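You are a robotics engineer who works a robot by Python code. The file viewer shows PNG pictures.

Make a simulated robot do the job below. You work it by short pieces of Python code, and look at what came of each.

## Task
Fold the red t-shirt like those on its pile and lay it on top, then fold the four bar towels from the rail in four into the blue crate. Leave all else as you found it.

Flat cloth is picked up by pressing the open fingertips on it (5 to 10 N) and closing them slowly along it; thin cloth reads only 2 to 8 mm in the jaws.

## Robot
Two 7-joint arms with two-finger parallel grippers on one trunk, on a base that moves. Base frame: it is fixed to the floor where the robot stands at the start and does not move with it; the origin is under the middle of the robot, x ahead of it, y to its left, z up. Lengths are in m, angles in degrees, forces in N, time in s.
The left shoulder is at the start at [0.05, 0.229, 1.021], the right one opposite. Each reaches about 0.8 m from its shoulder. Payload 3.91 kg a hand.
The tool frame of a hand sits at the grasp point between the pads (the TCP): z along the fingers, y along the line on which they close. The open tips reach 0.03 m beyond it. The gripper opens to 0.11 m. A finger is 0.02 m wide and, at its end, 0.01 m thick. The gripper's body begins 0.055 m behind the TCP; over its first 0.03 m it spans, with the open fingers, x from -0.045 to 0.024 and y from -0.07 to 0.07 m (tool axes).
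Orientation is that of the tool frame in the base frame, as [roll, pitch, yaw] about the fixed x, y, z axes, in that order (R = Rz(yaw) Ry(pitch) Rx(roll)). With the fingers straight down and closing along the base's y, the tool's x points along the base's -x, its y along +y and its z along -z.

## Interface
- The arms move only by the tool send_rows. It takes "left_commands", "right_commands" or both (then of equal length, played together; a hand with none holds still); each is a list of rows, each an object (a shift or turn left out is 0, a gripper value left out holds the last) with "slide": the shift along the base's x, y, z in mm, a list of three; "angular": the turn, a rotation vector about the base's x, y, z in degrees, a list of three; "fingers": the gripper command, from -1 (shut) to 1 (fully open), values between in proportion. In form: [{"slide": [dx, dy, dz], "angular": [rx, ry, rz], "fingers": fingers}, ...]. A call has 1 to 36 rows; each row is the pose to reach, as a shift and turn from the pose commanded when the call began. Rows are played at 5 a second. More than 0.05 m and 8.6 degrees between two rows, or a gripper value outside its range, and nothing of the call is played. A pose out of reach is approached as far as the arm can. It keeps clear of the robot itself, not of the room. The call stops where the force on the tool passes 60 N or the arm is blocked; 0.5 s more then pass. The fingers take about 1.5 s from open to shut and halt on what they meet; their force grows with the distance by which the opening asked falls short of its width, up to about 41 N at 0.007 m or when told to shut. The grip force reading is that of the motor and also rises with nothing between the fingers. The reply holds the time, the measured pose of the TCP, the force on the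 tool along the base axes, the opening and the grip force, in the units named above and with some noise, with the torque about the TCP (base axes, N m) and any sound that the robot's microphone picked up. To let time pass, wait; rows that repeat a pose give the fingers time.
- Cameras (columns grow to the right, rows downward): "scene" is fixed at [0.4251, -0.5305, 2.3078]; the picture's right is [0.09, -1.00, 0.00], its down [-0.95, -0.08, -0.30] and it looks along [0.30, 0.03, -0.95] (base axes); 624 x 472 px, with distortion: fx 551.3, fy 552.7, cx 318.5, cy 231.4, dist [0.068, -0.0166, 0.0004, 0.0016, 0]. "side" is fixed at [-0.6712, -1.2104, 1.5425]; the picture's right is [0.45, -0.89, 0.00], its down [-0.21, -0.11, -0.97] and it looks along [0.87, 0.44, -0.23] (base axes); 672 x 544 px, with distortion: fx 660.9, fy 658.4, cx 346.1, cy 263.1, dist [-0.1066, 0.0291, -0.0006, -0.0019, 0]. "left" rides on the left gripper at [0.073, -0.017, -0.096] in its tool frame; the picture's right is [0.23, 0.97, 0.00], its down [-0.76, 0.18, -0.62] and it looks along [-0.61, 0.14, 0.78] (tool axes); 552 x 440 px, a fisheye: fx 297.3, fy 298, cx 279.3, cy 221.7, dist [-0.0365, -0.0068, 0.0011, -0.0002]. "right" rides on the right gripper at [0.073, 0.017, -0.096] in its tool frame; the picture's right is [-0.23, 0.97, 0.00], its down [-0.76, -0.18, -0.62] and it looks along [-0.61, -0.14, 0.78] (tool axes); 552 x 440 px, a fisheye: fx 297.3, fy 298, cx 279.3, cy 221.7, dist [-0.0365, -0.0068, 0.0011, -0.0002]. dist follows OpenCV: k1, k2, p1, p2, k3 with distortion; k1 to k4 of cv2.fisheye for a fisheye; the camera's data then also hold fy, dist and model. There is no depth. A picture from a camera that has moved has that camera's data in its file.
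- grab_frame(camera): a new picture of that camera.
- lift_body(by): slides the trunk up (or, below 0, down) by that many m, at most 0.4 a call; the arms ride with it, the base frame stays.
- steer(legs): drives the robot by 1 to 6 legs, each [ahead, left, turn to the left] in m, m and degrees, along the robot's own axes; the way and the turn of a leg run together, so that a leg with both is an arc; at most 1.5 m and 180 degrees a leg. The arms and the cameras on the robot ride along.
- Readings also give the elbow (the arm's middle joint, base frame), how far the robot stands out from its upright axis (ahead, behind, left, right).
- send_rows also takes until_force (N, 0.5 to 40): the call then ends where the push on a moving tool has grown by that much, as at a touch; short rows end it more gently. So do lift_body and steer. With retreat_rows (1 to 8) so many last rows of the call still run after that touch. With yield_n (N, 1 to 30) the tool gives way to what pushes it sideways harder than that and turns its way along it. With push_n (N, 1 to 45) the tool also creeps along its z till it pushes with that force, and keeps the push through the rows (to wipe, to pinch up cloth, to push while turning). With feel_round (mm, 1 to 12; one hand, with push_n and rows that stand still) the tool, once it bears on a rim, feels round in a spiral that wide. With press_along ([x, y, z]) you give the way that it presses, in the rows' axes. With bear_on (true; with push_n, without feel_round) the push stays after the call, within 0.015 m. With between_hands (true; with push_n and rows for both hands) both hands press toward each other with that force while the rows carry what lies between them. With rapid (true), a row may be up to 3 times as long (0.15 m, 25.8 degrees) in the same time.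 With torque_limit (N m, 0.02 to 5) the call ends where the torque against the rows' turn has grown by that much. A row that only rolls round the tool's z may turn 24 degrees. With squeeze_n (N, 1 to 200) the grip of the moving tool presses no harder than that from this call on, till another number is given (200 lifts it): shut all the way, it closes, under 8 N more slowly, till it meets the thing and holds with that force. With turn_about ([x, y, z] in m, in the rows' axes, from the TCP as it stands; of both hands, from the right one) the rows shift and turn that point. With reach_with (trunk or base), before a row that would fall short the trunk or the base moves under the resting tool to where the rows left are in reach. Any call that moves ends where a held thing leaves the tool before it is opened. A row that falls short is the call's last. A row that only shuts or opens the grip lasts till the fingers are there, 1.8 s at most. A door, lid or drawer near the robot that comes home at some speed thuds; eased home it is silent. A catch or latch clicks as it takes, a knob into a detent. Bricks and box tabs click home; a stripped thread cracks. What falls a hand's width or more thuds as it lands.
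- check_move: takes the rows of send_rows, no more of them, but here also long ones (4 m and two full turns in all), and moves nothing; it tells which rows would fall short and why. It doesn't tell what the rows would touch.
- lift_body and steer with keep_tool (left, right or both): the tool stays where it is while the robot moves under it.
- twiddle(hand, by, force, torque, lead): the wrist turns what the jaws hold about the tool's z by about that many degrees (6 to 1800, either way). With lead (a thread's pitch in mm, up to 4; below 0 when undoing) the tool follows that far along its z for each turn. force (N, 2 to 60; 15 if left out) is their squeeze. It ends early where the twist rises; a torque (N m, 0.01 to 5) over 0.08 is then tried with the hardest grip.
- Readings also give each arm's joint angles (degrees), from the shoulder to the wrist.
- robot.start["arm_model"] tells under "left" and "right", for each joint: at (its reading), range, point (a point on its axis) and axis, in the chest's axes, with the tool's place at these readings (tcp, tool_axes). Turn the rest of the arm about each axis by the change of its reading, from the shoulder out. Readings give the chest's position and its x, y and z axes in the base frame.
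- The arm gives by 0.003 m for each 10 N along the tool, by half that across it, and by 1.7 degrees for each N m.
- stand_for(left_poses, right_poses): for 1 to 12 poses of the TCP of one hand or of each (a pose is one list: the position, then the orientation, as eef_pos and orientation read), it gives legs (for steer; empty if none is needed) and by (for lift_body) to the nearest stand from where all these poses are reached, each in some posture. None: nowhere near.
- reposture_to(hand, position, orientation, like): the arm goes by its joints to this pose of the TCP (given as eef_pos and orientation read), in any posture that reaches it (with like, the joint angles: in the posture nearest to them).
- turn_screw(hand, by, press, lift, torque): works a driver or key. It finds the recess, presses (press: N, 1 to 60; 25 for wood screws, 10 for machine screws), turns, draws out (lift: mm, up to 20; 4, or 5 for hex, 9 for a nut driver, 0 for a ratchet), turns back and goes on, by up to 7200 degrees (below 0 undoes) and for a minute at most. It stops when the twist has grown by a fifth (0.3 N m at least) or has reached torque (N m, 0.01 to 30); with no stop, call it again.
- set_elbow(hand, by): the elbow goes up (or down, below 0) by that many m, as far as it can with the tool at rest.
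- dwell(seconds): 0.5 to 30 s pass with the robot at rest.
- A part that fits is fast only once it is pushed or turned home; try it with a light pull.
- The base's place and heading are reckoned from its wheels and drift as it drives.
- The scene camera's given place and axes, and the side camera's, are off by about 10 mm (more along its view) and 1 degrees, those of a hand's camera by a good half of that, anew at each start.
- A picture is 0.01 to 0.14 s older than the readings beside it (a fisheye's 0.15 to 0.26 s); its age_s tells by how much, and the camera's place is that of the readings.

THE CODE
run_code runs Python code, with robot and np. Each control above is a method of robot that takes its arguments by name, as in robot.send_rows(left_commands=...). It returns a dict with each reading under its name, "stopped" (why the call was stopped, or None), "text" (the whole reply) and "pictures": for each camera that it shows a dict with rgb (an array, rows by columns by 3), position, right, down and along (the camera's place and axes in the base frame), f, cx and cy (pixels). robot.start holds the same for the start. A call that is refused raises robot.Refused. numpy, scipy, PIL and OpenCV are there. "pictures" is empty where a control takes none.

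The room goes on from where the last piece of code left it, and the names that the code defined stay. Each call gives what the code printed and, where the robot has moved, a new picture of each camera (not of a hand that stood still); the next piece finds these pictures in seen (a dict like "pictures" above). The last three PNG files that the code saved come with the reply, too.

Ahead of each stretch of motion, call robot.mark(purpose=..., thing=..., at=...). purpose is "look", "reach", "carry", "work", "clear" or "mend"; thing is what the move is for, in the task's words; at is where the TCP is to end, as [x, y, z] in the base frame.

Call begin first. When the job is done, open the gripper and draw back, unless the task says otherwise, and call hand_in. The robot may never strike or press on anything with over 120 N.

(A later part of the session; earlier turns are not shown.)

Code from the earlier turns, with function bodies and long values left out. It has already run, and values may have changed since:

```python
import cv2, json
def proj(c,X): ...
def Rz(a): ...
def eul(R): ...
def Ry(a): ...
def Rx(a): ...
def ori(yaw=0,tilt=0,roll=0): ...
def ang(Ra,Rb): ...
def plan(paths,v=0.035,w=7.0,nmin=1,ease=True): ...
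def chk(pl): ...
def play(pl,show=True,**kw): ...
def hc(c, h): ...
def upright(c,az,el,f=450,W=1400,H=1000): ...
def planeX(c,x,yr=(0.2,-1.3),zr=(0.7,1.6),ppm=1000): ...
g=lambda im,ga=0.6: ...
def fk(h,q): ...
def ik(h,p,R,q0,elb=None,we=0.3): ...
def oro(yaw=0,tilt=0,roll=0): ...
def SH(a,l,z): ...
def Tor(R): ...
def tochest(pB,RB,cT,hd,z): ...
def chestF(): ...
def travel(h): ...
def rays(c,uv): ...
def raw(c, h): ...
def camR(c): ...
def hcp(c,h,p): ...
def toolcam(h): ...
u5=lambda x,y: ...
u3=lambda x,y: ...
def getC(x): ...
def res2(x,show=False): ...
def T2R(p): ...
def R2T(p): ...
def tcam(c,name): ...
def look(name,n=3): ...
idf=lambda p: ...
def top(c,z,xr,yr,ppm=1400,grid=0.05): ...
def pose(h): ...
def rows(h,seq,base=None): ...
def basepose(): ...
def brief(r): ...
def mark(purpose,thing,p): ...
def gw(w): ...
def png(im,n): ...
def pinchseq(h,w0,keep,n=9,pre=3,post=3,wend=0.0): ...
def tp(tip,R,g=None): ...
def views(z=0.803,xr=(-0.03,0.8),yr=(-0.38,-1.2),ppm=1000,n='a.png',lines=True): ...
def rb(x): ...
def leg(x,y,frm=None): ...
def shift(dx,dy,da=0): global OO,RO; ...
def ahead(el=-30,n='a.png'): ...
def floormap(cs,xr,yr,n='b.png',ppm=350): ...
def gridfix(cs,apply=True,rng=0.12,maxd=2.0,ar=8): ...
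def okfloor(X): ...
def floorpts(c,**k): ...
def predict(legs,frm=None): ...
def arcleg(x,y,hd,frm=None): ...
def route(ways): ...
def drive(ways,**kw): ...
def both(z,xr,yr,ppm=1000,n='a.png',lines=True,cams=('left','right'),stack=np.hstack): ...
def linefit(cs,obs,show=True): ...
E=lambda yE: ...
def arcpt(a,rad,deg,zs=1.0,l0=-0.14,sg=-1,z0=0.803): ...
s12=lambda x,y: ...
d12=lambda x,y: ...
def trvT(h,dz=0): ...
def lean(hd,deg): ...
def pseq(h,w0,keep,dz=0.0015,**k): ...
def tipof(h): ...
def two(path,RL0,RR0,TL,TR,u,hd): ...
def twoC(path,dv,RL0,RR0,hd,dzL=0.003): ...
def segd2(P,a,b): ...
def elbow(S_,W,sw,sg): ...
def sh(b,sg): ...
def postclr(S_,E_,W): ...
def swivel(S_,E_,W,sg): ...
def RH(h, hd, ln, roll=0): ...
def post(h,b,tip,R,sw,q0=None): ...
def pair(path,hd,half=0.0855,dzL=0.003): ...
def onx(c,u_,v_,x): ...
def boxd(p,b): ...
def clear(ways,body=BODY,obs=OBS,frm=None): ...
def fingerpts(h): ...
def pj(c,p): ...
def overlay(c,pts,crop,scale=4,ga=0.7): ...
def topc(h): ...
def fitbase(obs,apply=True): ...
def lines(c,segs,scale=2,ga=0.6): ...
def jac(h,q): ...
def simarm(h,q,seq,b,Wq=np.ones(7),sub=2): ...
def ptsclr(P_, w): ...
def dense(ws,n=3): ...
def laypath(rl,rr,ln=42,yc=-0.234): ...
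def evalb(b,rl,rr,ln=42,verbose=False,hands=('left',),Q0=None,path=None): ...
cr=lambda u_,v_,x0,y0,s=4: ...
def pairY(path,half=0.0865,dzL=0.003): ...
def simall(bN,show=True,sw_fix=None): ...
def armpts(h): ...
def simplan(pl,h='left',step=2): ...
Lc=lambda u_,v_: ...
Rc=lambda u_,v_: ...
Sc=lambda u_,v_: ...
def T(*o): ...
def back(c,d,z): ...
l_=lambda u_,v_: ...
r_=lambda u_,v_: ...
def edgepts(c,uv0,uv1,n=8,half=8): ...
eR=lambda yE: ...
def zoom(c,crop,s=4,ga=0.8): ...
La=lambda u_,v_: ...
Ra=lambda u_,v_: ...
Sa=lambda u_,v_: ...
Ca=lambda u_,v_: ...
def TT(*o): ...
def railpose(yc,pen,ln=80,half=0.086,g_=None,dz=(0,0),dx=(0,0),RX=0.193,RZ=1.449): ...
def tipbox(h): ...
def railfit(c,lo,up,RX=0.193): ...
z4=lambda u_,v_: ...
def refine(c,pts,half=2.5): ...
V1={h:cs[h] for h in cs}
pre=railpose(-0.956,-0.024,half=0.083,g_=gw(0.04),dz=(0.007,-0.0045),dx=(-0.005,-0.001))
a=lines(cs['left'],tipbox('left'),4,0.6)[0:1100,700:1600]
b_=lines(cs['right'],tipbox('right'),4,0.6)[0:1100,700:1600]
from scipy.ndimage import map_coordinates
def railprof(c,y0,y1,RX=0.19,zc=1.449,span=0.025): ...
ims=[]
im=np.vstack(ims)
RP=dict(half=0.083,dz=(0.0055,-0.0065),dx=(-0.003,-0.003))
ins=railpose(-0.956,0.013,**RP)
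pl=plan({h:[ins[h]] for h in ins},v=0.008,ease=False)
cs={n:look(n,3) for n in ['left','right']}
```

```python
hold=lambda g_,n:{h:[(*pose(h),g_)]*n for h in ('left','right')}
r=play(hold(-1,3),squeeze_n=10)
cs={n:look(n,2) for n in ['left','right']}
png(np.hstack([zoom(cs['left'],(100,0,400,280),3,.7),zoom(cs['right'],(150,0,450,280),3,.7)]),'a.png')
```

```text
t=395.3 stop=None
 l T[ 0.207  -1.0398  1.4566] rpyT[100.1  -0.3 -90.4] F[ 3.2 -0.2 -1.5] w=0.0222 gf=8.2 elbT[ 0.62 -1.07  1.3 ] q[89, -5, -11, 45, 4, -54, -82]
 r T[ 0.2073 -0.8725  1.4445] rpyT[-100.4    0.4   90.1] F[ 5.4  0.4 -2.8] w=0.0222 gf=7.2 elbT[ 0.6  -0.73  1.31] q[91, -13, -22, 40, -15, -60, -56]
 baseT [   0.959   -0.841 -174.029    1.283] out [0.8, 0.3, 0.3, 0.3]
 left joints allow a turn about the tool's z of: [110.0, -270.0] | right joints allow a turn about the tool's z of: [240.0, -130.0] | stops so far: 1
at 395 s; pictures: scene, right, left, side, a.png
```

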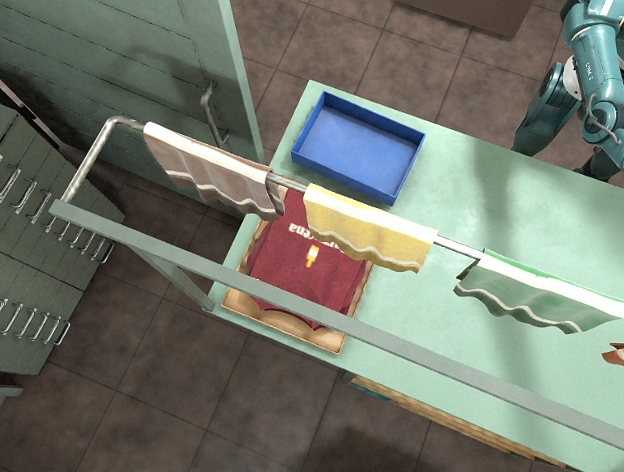

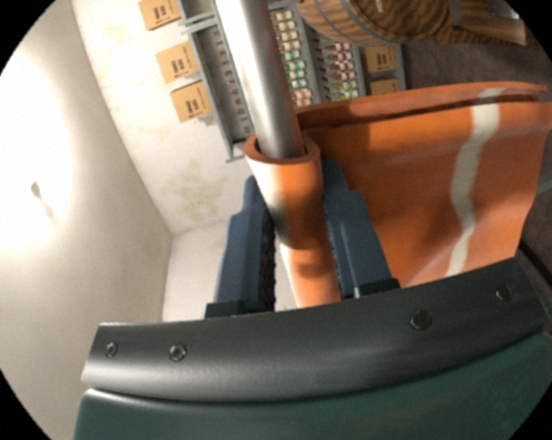

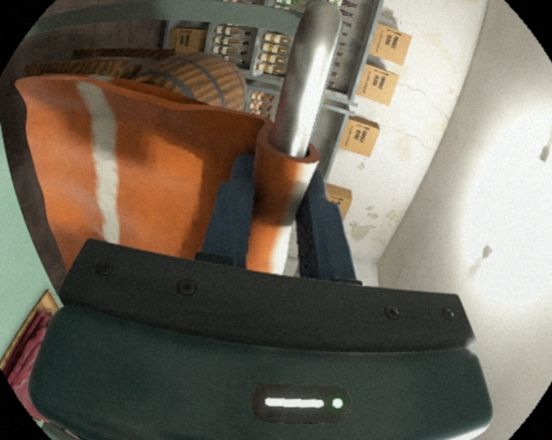

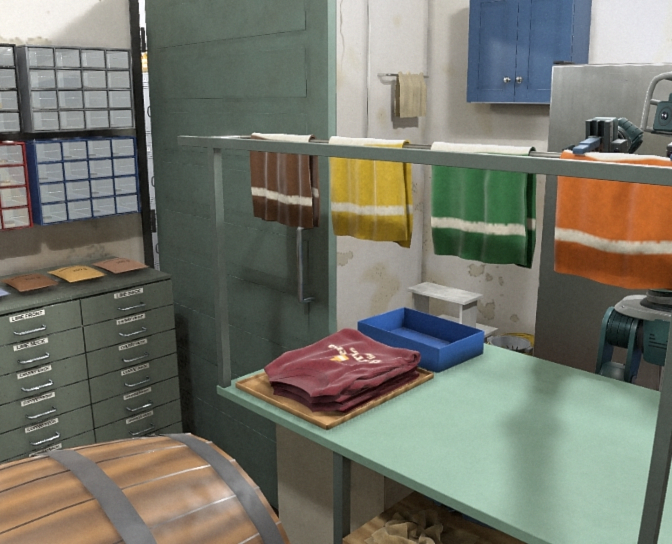

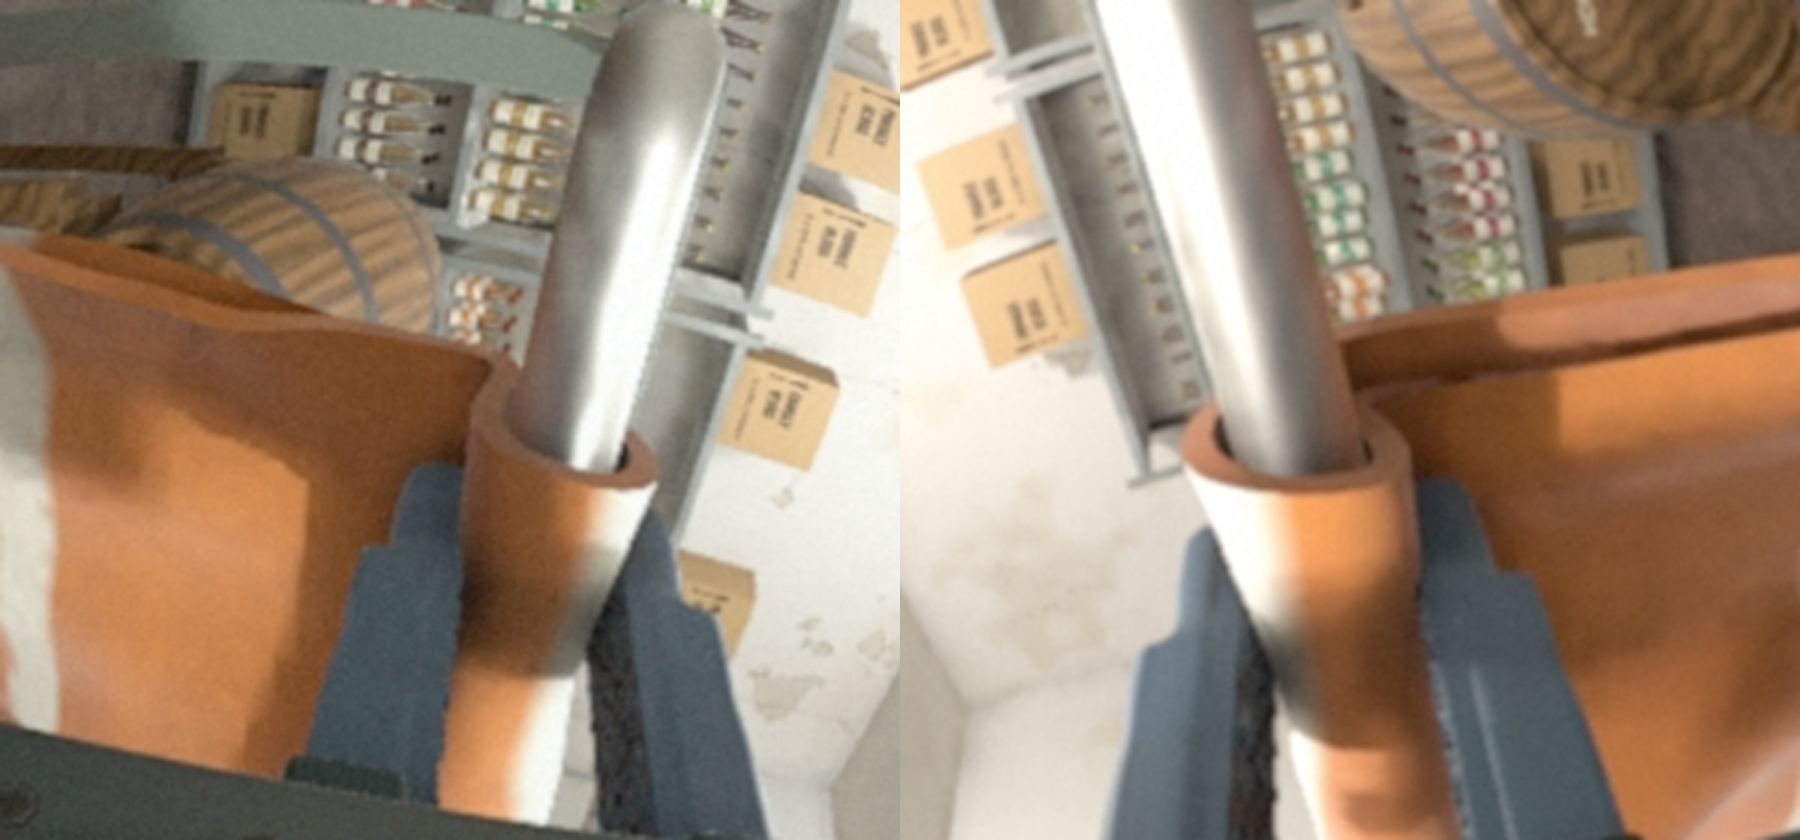

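```python
def retreat(d,n,g_=-1):
    out={}
    for h in ('left','right'):
        p,R=pose(h); gs=g_ if isinstance(g_,list) else [g_]*n
        out[h]=[(p-R[:,2]*d*(i+1)/n,R,gs[i]) for i in range(n)]
    return out
mark('carry','orange bar towel',(0.63,-0.85,0.84))
r=play(retreat(0.02,8))
cs={n:look(n,2) for n in ['left','right']}
png(np.hstack([zoom(cs['left'],(100,0,400,280),3,.7),zoom(cs['right'],(150,0,450,280),3,.7)]),'a.png')
```

```text
t=397.5 stop=None
 l T[ 0.2219 -1.0394  1.4587] rpyT[100.   -0.4 -90.5] F[-5.  -0.3 -1.5] w=0.0219 gf=7.6 elbT[ 0.62 -1.08  1.28] q[86, -4, -11, 53, 4, -59, -82]
 r T[ 0.2233 -0.8724  1.4472] rpyT[-100.4    0.1   90.2] F[-2.1 -0.  -2.6] w=0.0210 gf=9.3 elbT[ 0.59 -0.72  1.29] q[88, -13, -23, 49, -15, -65, -57]
 baseT [   0.957   -0.841 -174.029    1.283] out [0.79, 0.3, 0.3, 0.3]
 left joints allow a turn about the tool's z of: [130.0, -270.0] | right joints allow a turn about the tool's z of: [240.0, -140.0] | stops so far: 1
at 399 s; pictures: scene, right, left, side, a.png
```

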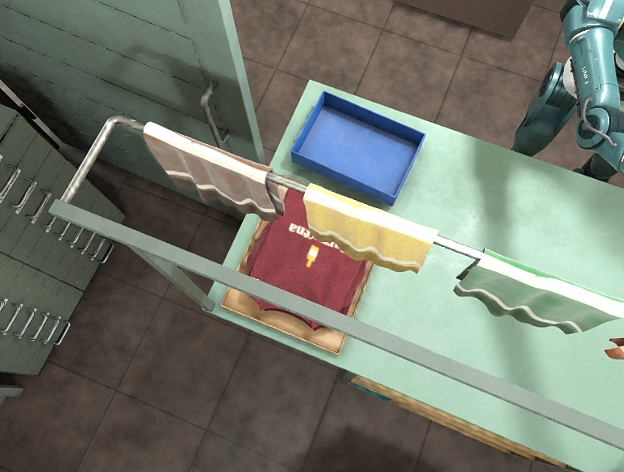

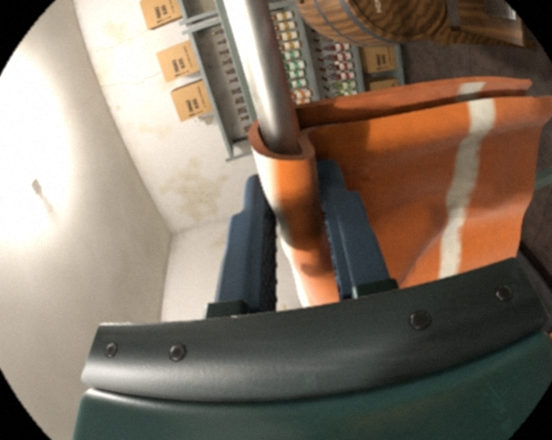

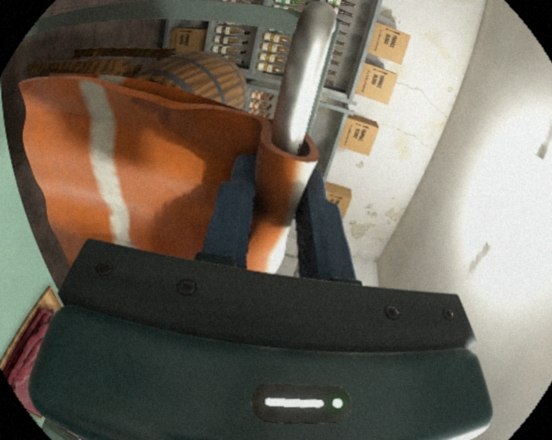

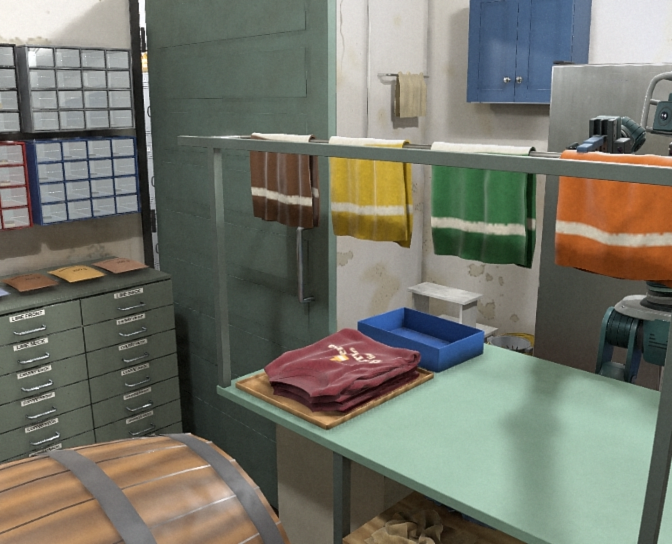

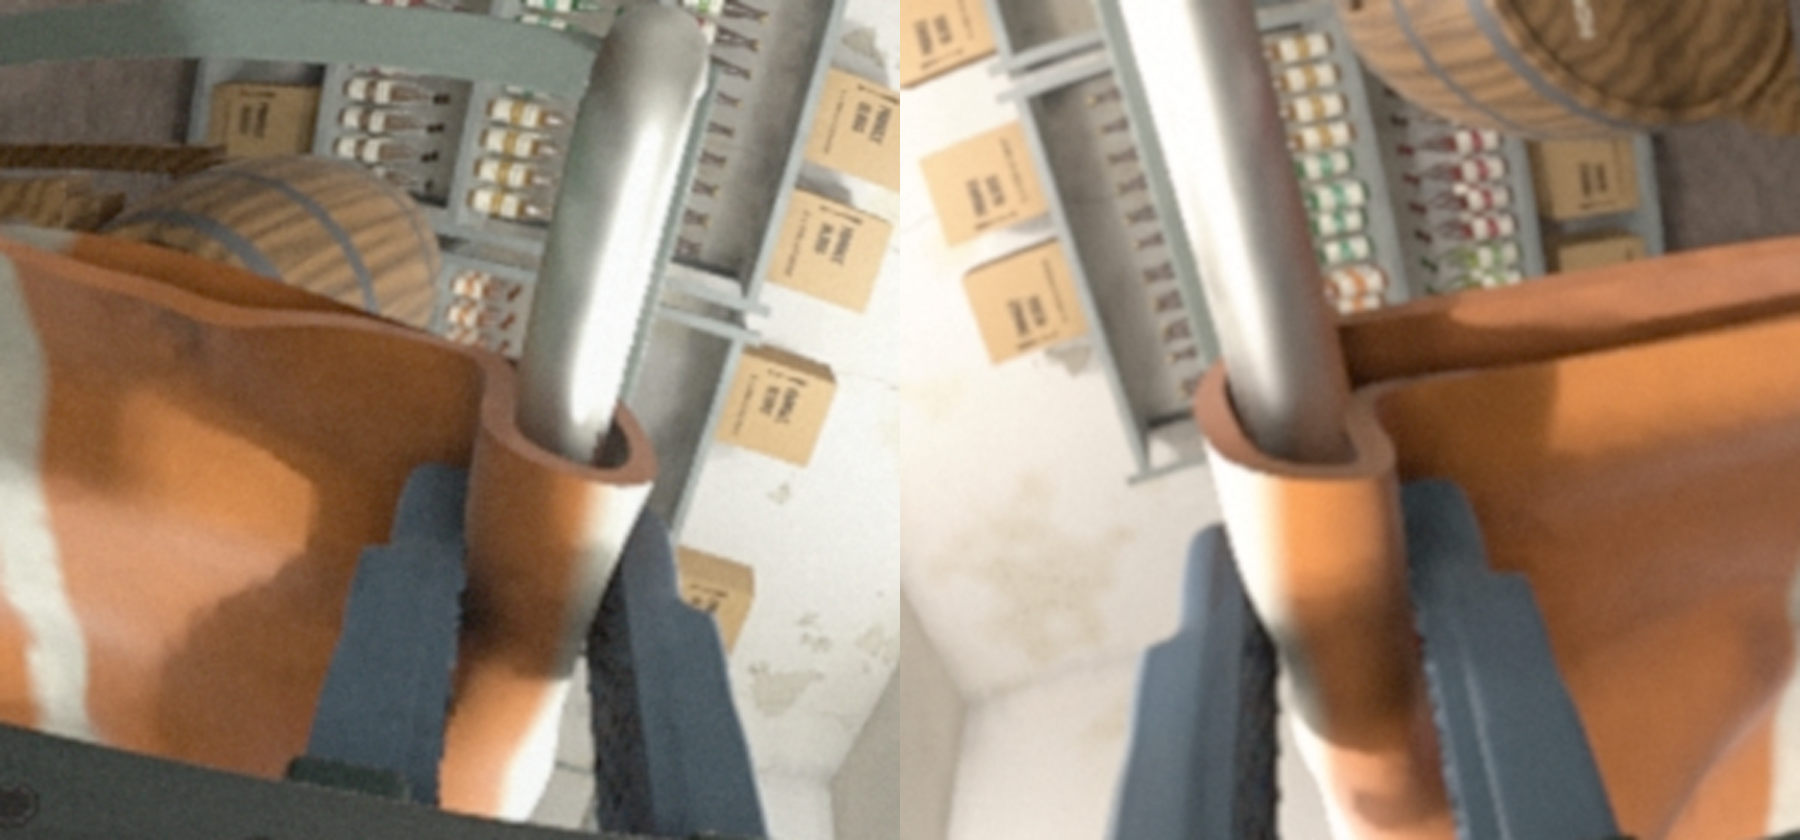

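```python
pl=retreat(0.019,11)
for h in pl: pl[h]+=[pl[h][-1]]
r=play(pl)
cs={n:look(n,2) for n in ['left','right']}
png(np.hstack([zoom(cs['left'],(100,0,400,280),3,.7),zoom(cs['right'],(150,0,450,280),3,.7)]),'a.png')
```

```text
t=401.8 stop=None
 l T[ 0.245  -1.04    1.4643] rpyT[100.3  -0.3 -90.1] F[ 0.6 -0.1 -1.6] w=0.0081 gf=9.0 elbT[ 0.62 -1.08  1.27] q[84, -4, -11, 61, 3, -64, -81]
 r T[ 0.245  -0.8722  1.453 ] rpyT[-100.3    0.1   90.3] F[ 2.9  0.2 -2.7] w=0.0114 gf=8.7 elbT[ 0.59 -0.72  1.28] q[86, -12, -23, 56, -15, -70, -59]
 baseT [   0.959   -0.841 -174.029    1.283] out [0.77, 0.3, 0.3, 0.3]
 left joints allow a turn about the tool's z of: [130.0, -270.0] | right joints allow a turn about the tool's z of: [240.0, -150.0] | stops so far: 1
at 403 s; pictures: scene, right, left, side, a.png
```

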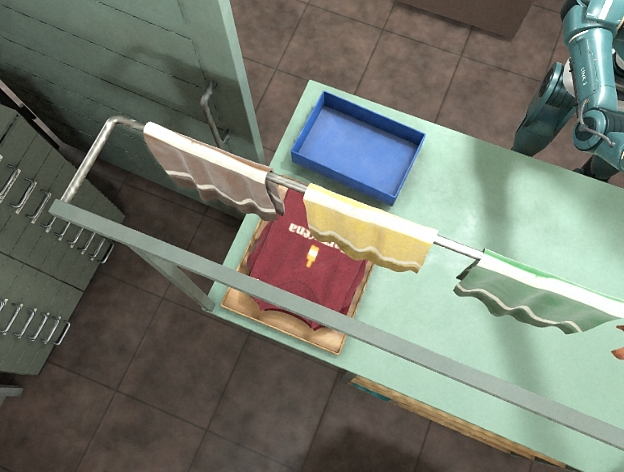

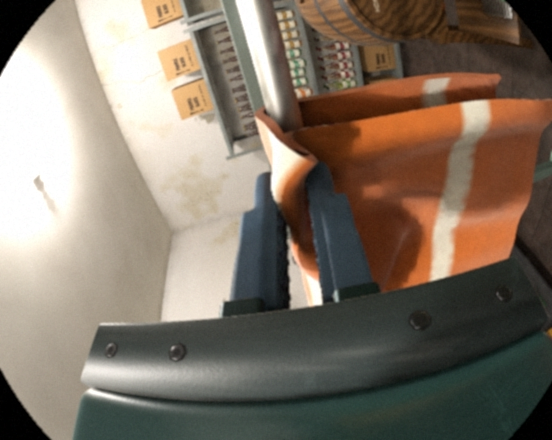

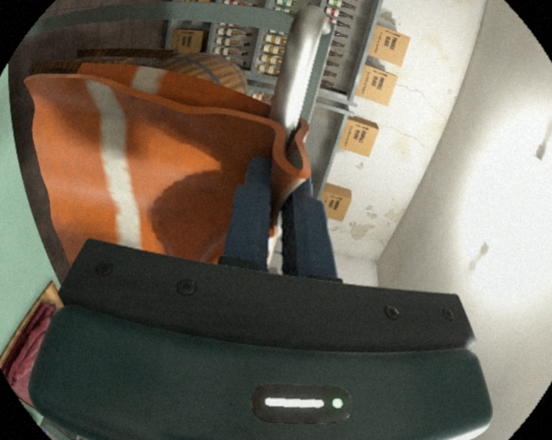

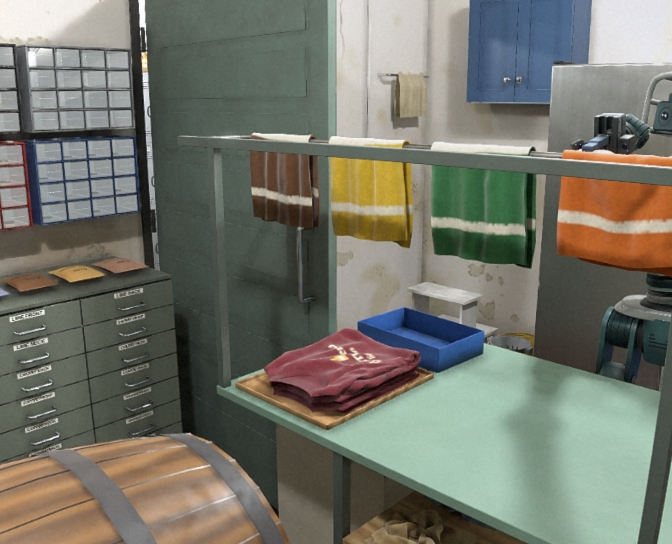

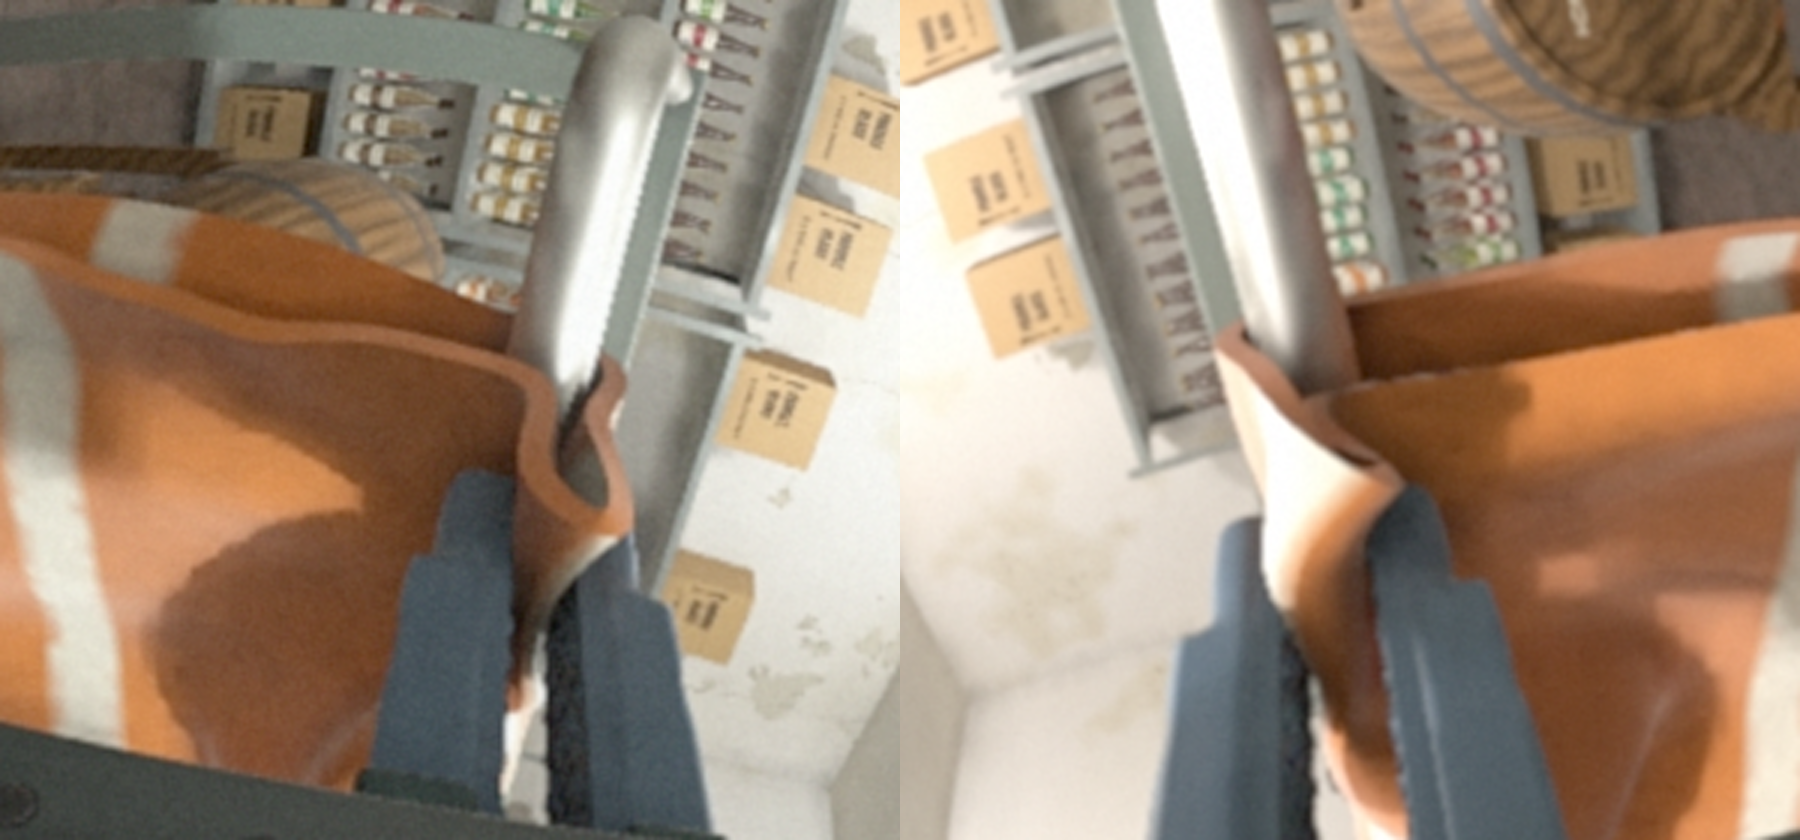

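```python
def pairH(path,half=0.084,dzL=0.006):
    """path: (centre, lean, grip, heading)"""
    return pairY([(c,ln,g_,0,0,hd) for c,ln,g_,hd in path],half,dzL)
c0=(tipof('left')+tipof('right'))/2; print(c0)
pl=plan(pairH([((0.31,c0[1],1.425),80,None,180),((0.42,c0[1],1.34),78,None,182),((0.44,c0[1]-0.003,1.20),68,None,185),((0.43,c0[1]-0.005,1.08),55,None,186)],dzL=0.009),v=0.026,w=5)
simplan(pl,'left',4); simplan(pl,'right',4); t=chk(pl); print(t)
if t.startswith('every'): r=play(pl)
cs={n:look(n,2) for n in ['left','right','side']}
png(zoom(cs['side'],(522,240,672,440),4,.7),'a.png')
```

```text
[ 0.2155 -0.9562  1.4533]
l 0 [ 82.  -4. -11.  65.   3. -67. -81.] [ 0.623 -1.083  1.26 ] [ 0.44 -1.04  1.5 ] 12 [1.297 1.159 1.152 1.05  0.993 1.104]
l 4 [ 70.  -2. -12.  94.   2. -83. -80.] [ 0.636 -1.092  1.194] [ 0.53 -1.04  1.47] 12 [1.297 1.174 1.167 1.087 1.017 1.133]
l 8 [ 57.   0. -14. 118.  -1. -97. -78.] [ 0.663 -1.098  1.132] [ 0.62 -1.03  1.42] 13 [1.297 1.192 1.185 1.124 1.046 1.165]
l 12 [ 44.   2. -17. 129.  -4. -99. -75.] [ 0.706 -1.103  1.073] [ 0.65 -1.03  1.36] 14 [1.297 1.219 1.212 1.135 1.059 1.179]
l 16 [ 29.   5. -20. 131.  -8. -94. -72.] [ 0.769 -1.109  1.021] [ 0.65 -1.02  1.28] 13 [1.297 1.259 1.252 1.132 1.064 1.181]
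l 20 [ 21.   6. -20. 124.  -7. -90. -70.] [ 0.808 -1.111  1.001] [ 0.62 -1.03  1.22] 12 [1.297 1.283 1.276 1.119 1.062 1.175]
l 21 [ 21.   6. -20. 123.  -7. -89. -70.] [ 0.81  -1.111  1.   ] [ 0.62 -1.03  1.22] 12 [1.297 1.284 1.277 1.116 1.061 1.174]
r 0 [ 84. -12. -24.  60. -15. -72. -59.] [ 0.593 -0.722  1.272] [ 0.44 -0.87  1.49] 24 
r 4 [ 73. -12. -28.  87. -18. -89. -61.] [ 0.601 -0.72   1.212] [ 0.53 -0.87  1.46] 25 
r 8 [  62.  -11.  -35.  108.  -23. -102.  -61.] [ 0.621 -0.716  1.153] [ 0.61 -0.87  1.41] 27 
r 12 [  50.   -8.  -40.  117.  -24. -103.  -59.] [ 0.65  -0.699  1.098] [ 0.64 -0.86  1.35] 26 
r 16 [ 37.  -3. -43. 118. -23. -98. -54.] [ 0.691 -0.671  1.047] [ 0.63 -0.86  1.27] 23 
r 20 [ 30.  -1. -42. 112. -18. -93. -52.] [ 0.719 -0.655  1.023] [ 0.61 -0.86  1.21] 19 
r 21 [ 30.  -1. -42. 110. -17. -92. -52.] [ 0.721 -0.654  1.022] [ 0.6  -0.86  1.21] 19 
every row is in reach
t=407.7 stop=None
 l T[ 0.4635 -1.0423  1.1058] rpyT[124.6   0.1 -84.2] F[ 0.7 -0.6 -1.1] w=0.0081 gf=9.5 elbT[ 0.81 -1.11  1.  ] q[20, 5, -19, 123, -7, -88, -71]
 r T[ 0.446  -0.8754  1.0968] rpyT[-125.    -0.    95.6] F[ 2.2  0.1 -1.9] w=0.0114 gf=9.5 elbT[ 0.72 -0.66  1.02] q[30, -1, -42, 110, -18, -92, -52]
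 baseT [   0.959   -0.841 -174.029    1.283] out [0.55, 0.3, 0.31, 0.3]
 left joints allow a turn about the tool's z of: [210.0, -20.0] | right joints allow a turn about the tool's z of: [30.0, -220.0] | stops so far: 1
at 410 s; pictures: scene, right, left, side, a.png
```

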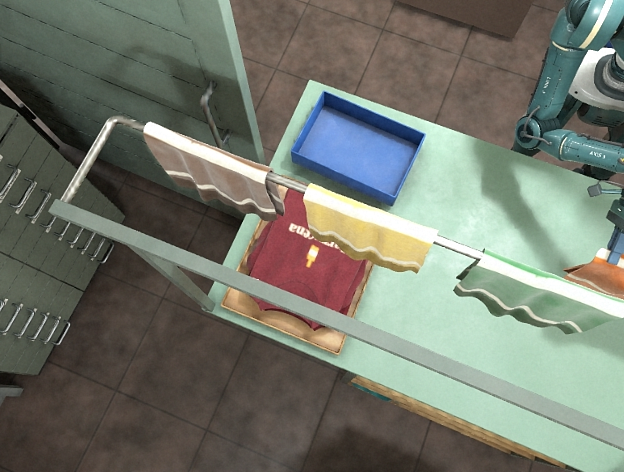

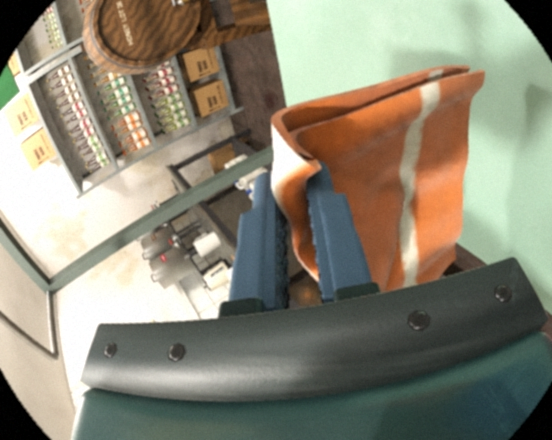

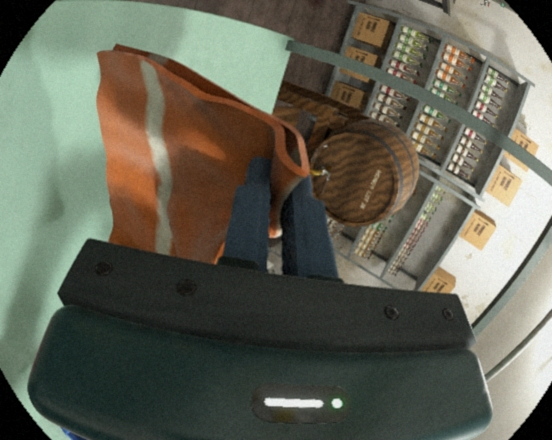

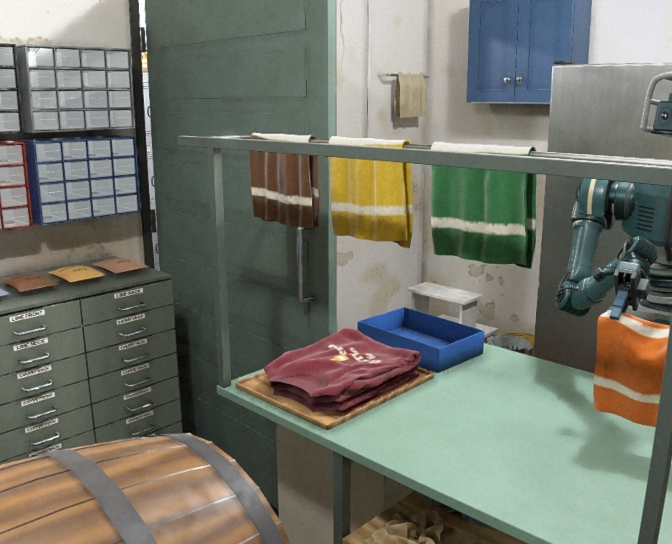

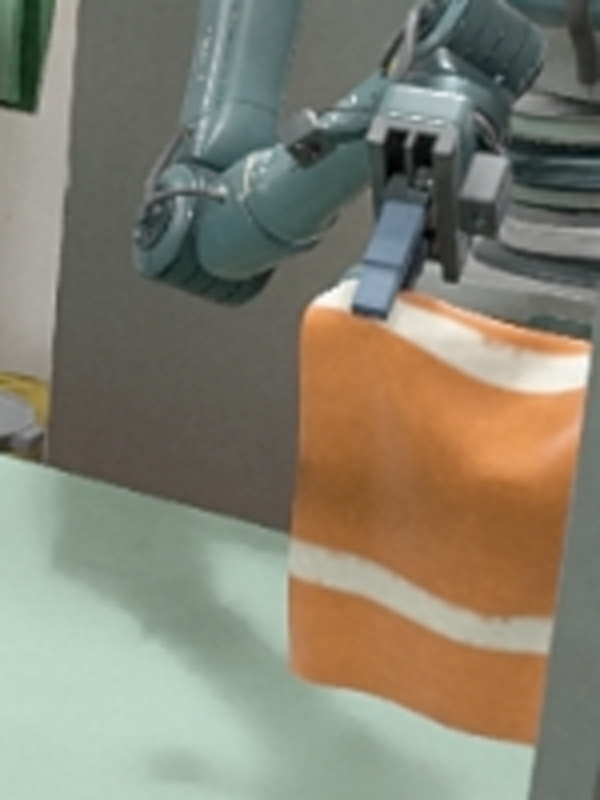

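```python
def layflat(x0,y0,hd,dzL=0.005,half=0.084):
    u=-Rz(hd)@np.array([1,0,0.]); o=np.array([x0,y0,0])
    P=[(0.012,1.012,46),(0.07,0.962,37),(0.145,0.885,25),(0.198,0.82,15)]
    pl=plan(pairH([(o+u*s+[0,0,z],ln,None,hd) for s,z,ln in P],half,dzL),v=0.022,w=5)
    for h in pl:
        p,R,_=pl[h][-1]; nr=R[:,1]*np.sign(R[:,1]@u)
        for i in range(1,5):
            wd=0.009+0.009*i; pl[h].append((p+nr*(wd-0.009)/2+[0,0,0.0035*i],R,gw(wd)))
    return pl
c0=(tipof('left')+tipof('right'))/2
pl=layflat(c0[0],c0[1],186); t=chk(pl); print(len(pl['left']),t)
mark('work','orange bar towel, laid flat in half',pl['right'][-1][0])
if t.startswith('every'): r=play(pl)
cs={n:look(n,2) for n in ['left','right','side']}
png(np.hstack([g(top(cs[h],0.805,(0.35,0.75),(-0.75,-1.15),1500),.7) for h in ('right','left')]),'a.png')
```

```text
21 every row is in reach
t=416.1 stop=None
 l T[ 0.6611 -1.0206  0.8636] rpyT[165.3  -0.1 -83.9] F[ 0.3 -0.7  0. ] w=0.0447 gf=0.0 elbT[ 0.99 -1.1   0.98] q[-13, 8, -22, 122, -4, -94, -68]
 r T[ 0.6436 -0.8544  0.8587] rpyT[-164.8    0.1   96. ] F[ 0.1  0.8 -0.7] w=0.0447 gf=0.1 elbT[ 0.85 -0.6   0.97] q[4, 6, -50, 109, -5, -97, -41]
 baseT [   0.959   -0.841 -174.029    1.283] out [0.36, 0.3, 0.32, 0.32]
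 left joints allow a turn about the tool's z of: [210.0, -10.0] | right joints allow a turn about the tool's z of: [0.0, -220.0] | stops so far: 1
at 416 s; pictures: scene, right, left, side, a.png
```

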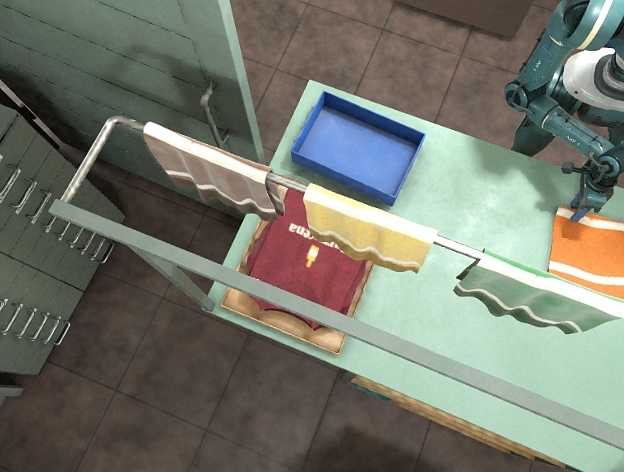

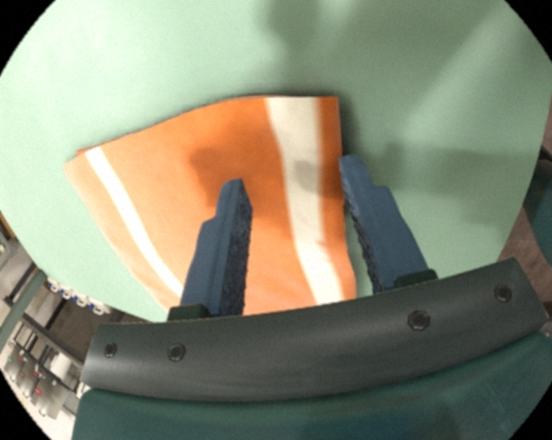

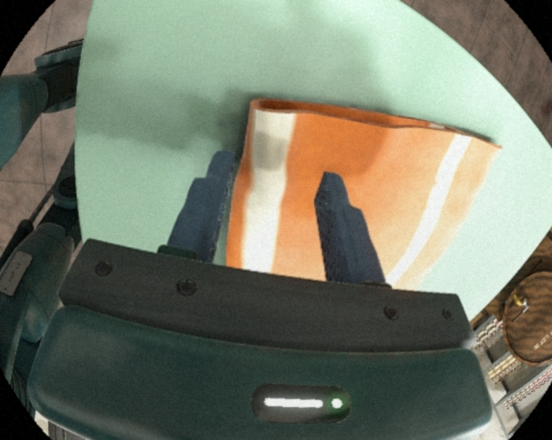

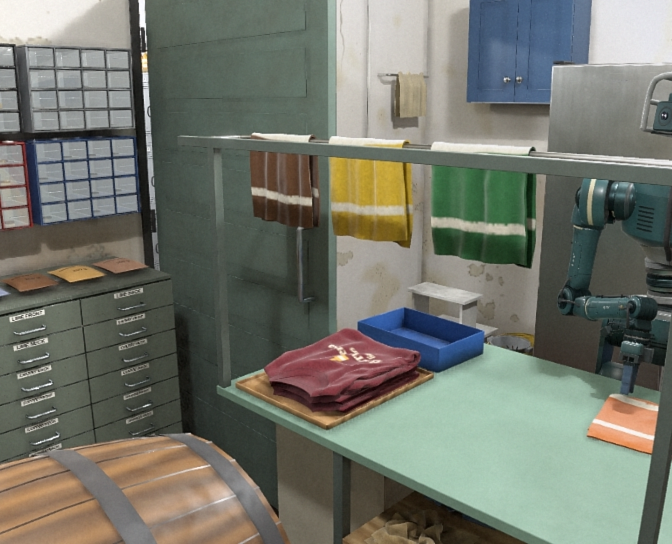

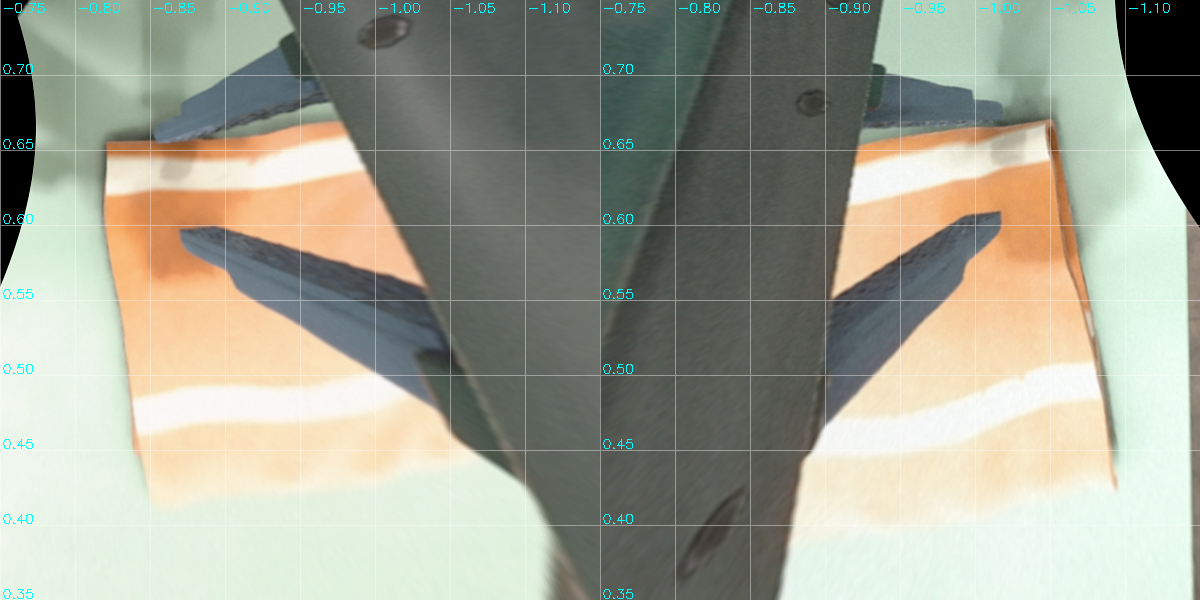

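```python
def edgepose(M,ph,z,half=0.088,ln=4,g_=None,rl=0,rr=0,dzL=0.004,over=0.035,w=0.045):
    u=Rz(ph)@np.array([1,0,0.]); c=np.array([M[0],M[1],z])+u*(over-w/2)
    return (c,ln,g_,rl,rr,ph)
M=(0.535,-0.833)
c0=(tipof('left')+tipof('right'))/2
hov=edgepose(M,276,0.86,g_=gw(0.045))
path=[(c0+[-0.012,0.01,0.045],10,gw(0.045),0,0,192),((c0+hov[0])/2+[0,0,0.045],5,gw(0.045),0,0,234),hov]
pl=plan(pairY(path,0.088,0.004),v=0.03,w=7.5)
simplan(pl,'left',3); simplan(pl,'right',3); print(len(pl['left']),chk(pl))
```

```text
l 0 [-11.   7. -21. 124.  -4. -98. -67.] [ 0.98  -1.097  0.976] [ 0.7  -1.01  1.06] 2 [1.297 1.332 1.373 1.152 1.134 1.232]
l 3 [  -6.   -2.  -21.  125.  -10. -112.  -57.] [ 0.948 -1.053  0.973] [ 0.68 -0.99  1.1 ] -5 [1.297 1.326 1.319 1.124 1.118 1.211]
l 6 [  -7.  -12.  -24.  122.  -22. -115.  -40.] [ 0.944 -0.997  0.982] [ 0.68 -0.95  1.11] -17 [1.297 1.282 1.275 1.086 1.087 1.173]
l 9 [  -8.  -23.  -26.  115.  -32. -114.  -21.] [ 0.943 -0.944  1.   ] [ 0.67 -0.9   1.11] -28 [1.297 1.244 1.237 1.041 1.042 1.118]
l 12 [  -7.  -33.  -24.  102.  -39. -106.    2.] [ 0.927 -0.898  1.027] [ 0.64 -0.85  1.09] -37 [1.297 1.2   1.193 0.98  0.981 1.038]
l 14 [  -5.  -37.  -22.   93.  -41. -102.   14.] [ 0.914 -0.88   1.04 ] [ 0.62 -0.82  1.08] -41 [1.297 1.178 1.171 0.948 0.949 0.995]
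r 0 [   5.    6.  -48.  111.   -2. -100.  -43.] [ 0.844 -0.604  0.975] [ 0.68 -0.84  1.06] 10 
r 3 [  15.    7.  -43.  110.   12. -108.  -59.] [ 0.789 -0.605  0.988] [ 0.62 -0.83  1.1 ] 17 
r 6 [  26.    9.  -43.  100.   24. -106.  -80.] [ 0.735 -0.601  1.012] [ 0.56 -0.82  1.11] 26 
r 9 [  35.    9.  -45.   88.   32. -102. -103.] [ 0.695 -0.601  1.038] [ 0.51 -0.83  1.11] 32 
r 12 [  42.    8.  -49.   74.   38.  -95. -126.] [ 0.667 -0.614  1.062] [ 0.46 -0.83  1.09] 38 
r 14 [  45.    6.  -51.   67.   40.  -92. -138.] [ 0.657 -0.624  1.072] [ 0.45 -0.84  1.08] 40 
15 every row is in reach
at 416 s; pictures: scene, side
```

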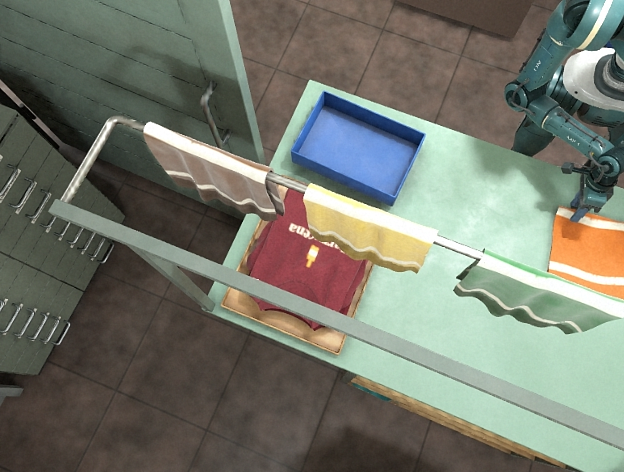

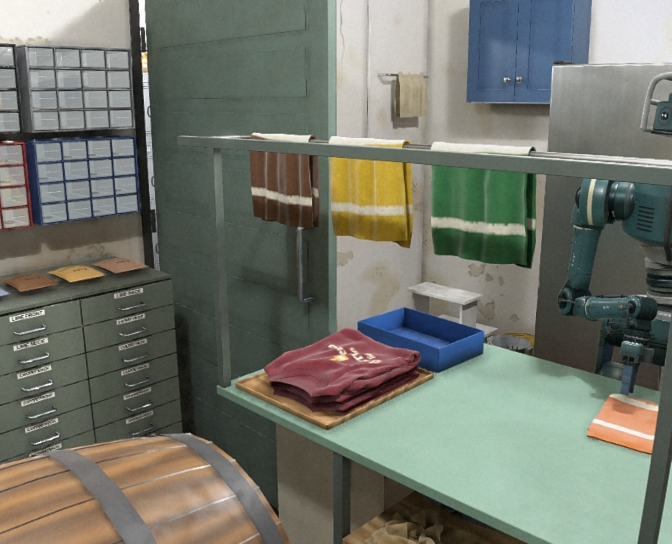

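```python
mark('reach','orange bar towel, side edge',hov[0]+[0,0,-0.02]); r=play(pl)
cs={n:look(n,3) for n in ['left','right','scene']}
png(np.hstack([g(top(cs[h],0.805,(0.35,0.75),(-0.70,-1.10),1500),.8) for h in ('right','left','scene')]),'a.png')
print(tipof('left'),tipof('right'))
```

```text
t=422.1 stop=None
 l T[ 0.6239 -0.8342  0.8935] rpyT[175.8  -0.1   5.9] F[-0.1 -0.  -0.4] w=0.0447 gf=0.1 elbT[ 0.68 -1.11  1.11] q[57, 6, -93, 93, 57, -90, 89]
 r T[ 0.4483 -0.8522  0.8894] rpyT[-176.     0.2 -173.9] F[ 0.1  0.6 -0.2] w=0.0447 gf=0.1 elbT[ 0.66 -0.62  1.07] q[46, 6, -52, 67, 41, -92, -138]
 baseT [   0.959   -0.841 -174.029    1.282] out [0.61, 0.3, 0.3, 0.32]
 left joints allow a turn about the tool's z of: [270.0, -110.0] | right joints allow a turn about the tool's z of: [160.0, -40.0] | stops so far: 1
[ 0.6241 -0.8364  0.8636] [ 0.4487 -0.8542  0.8595]
at 422 s; pictures: scene, right, left, side, a.png
```

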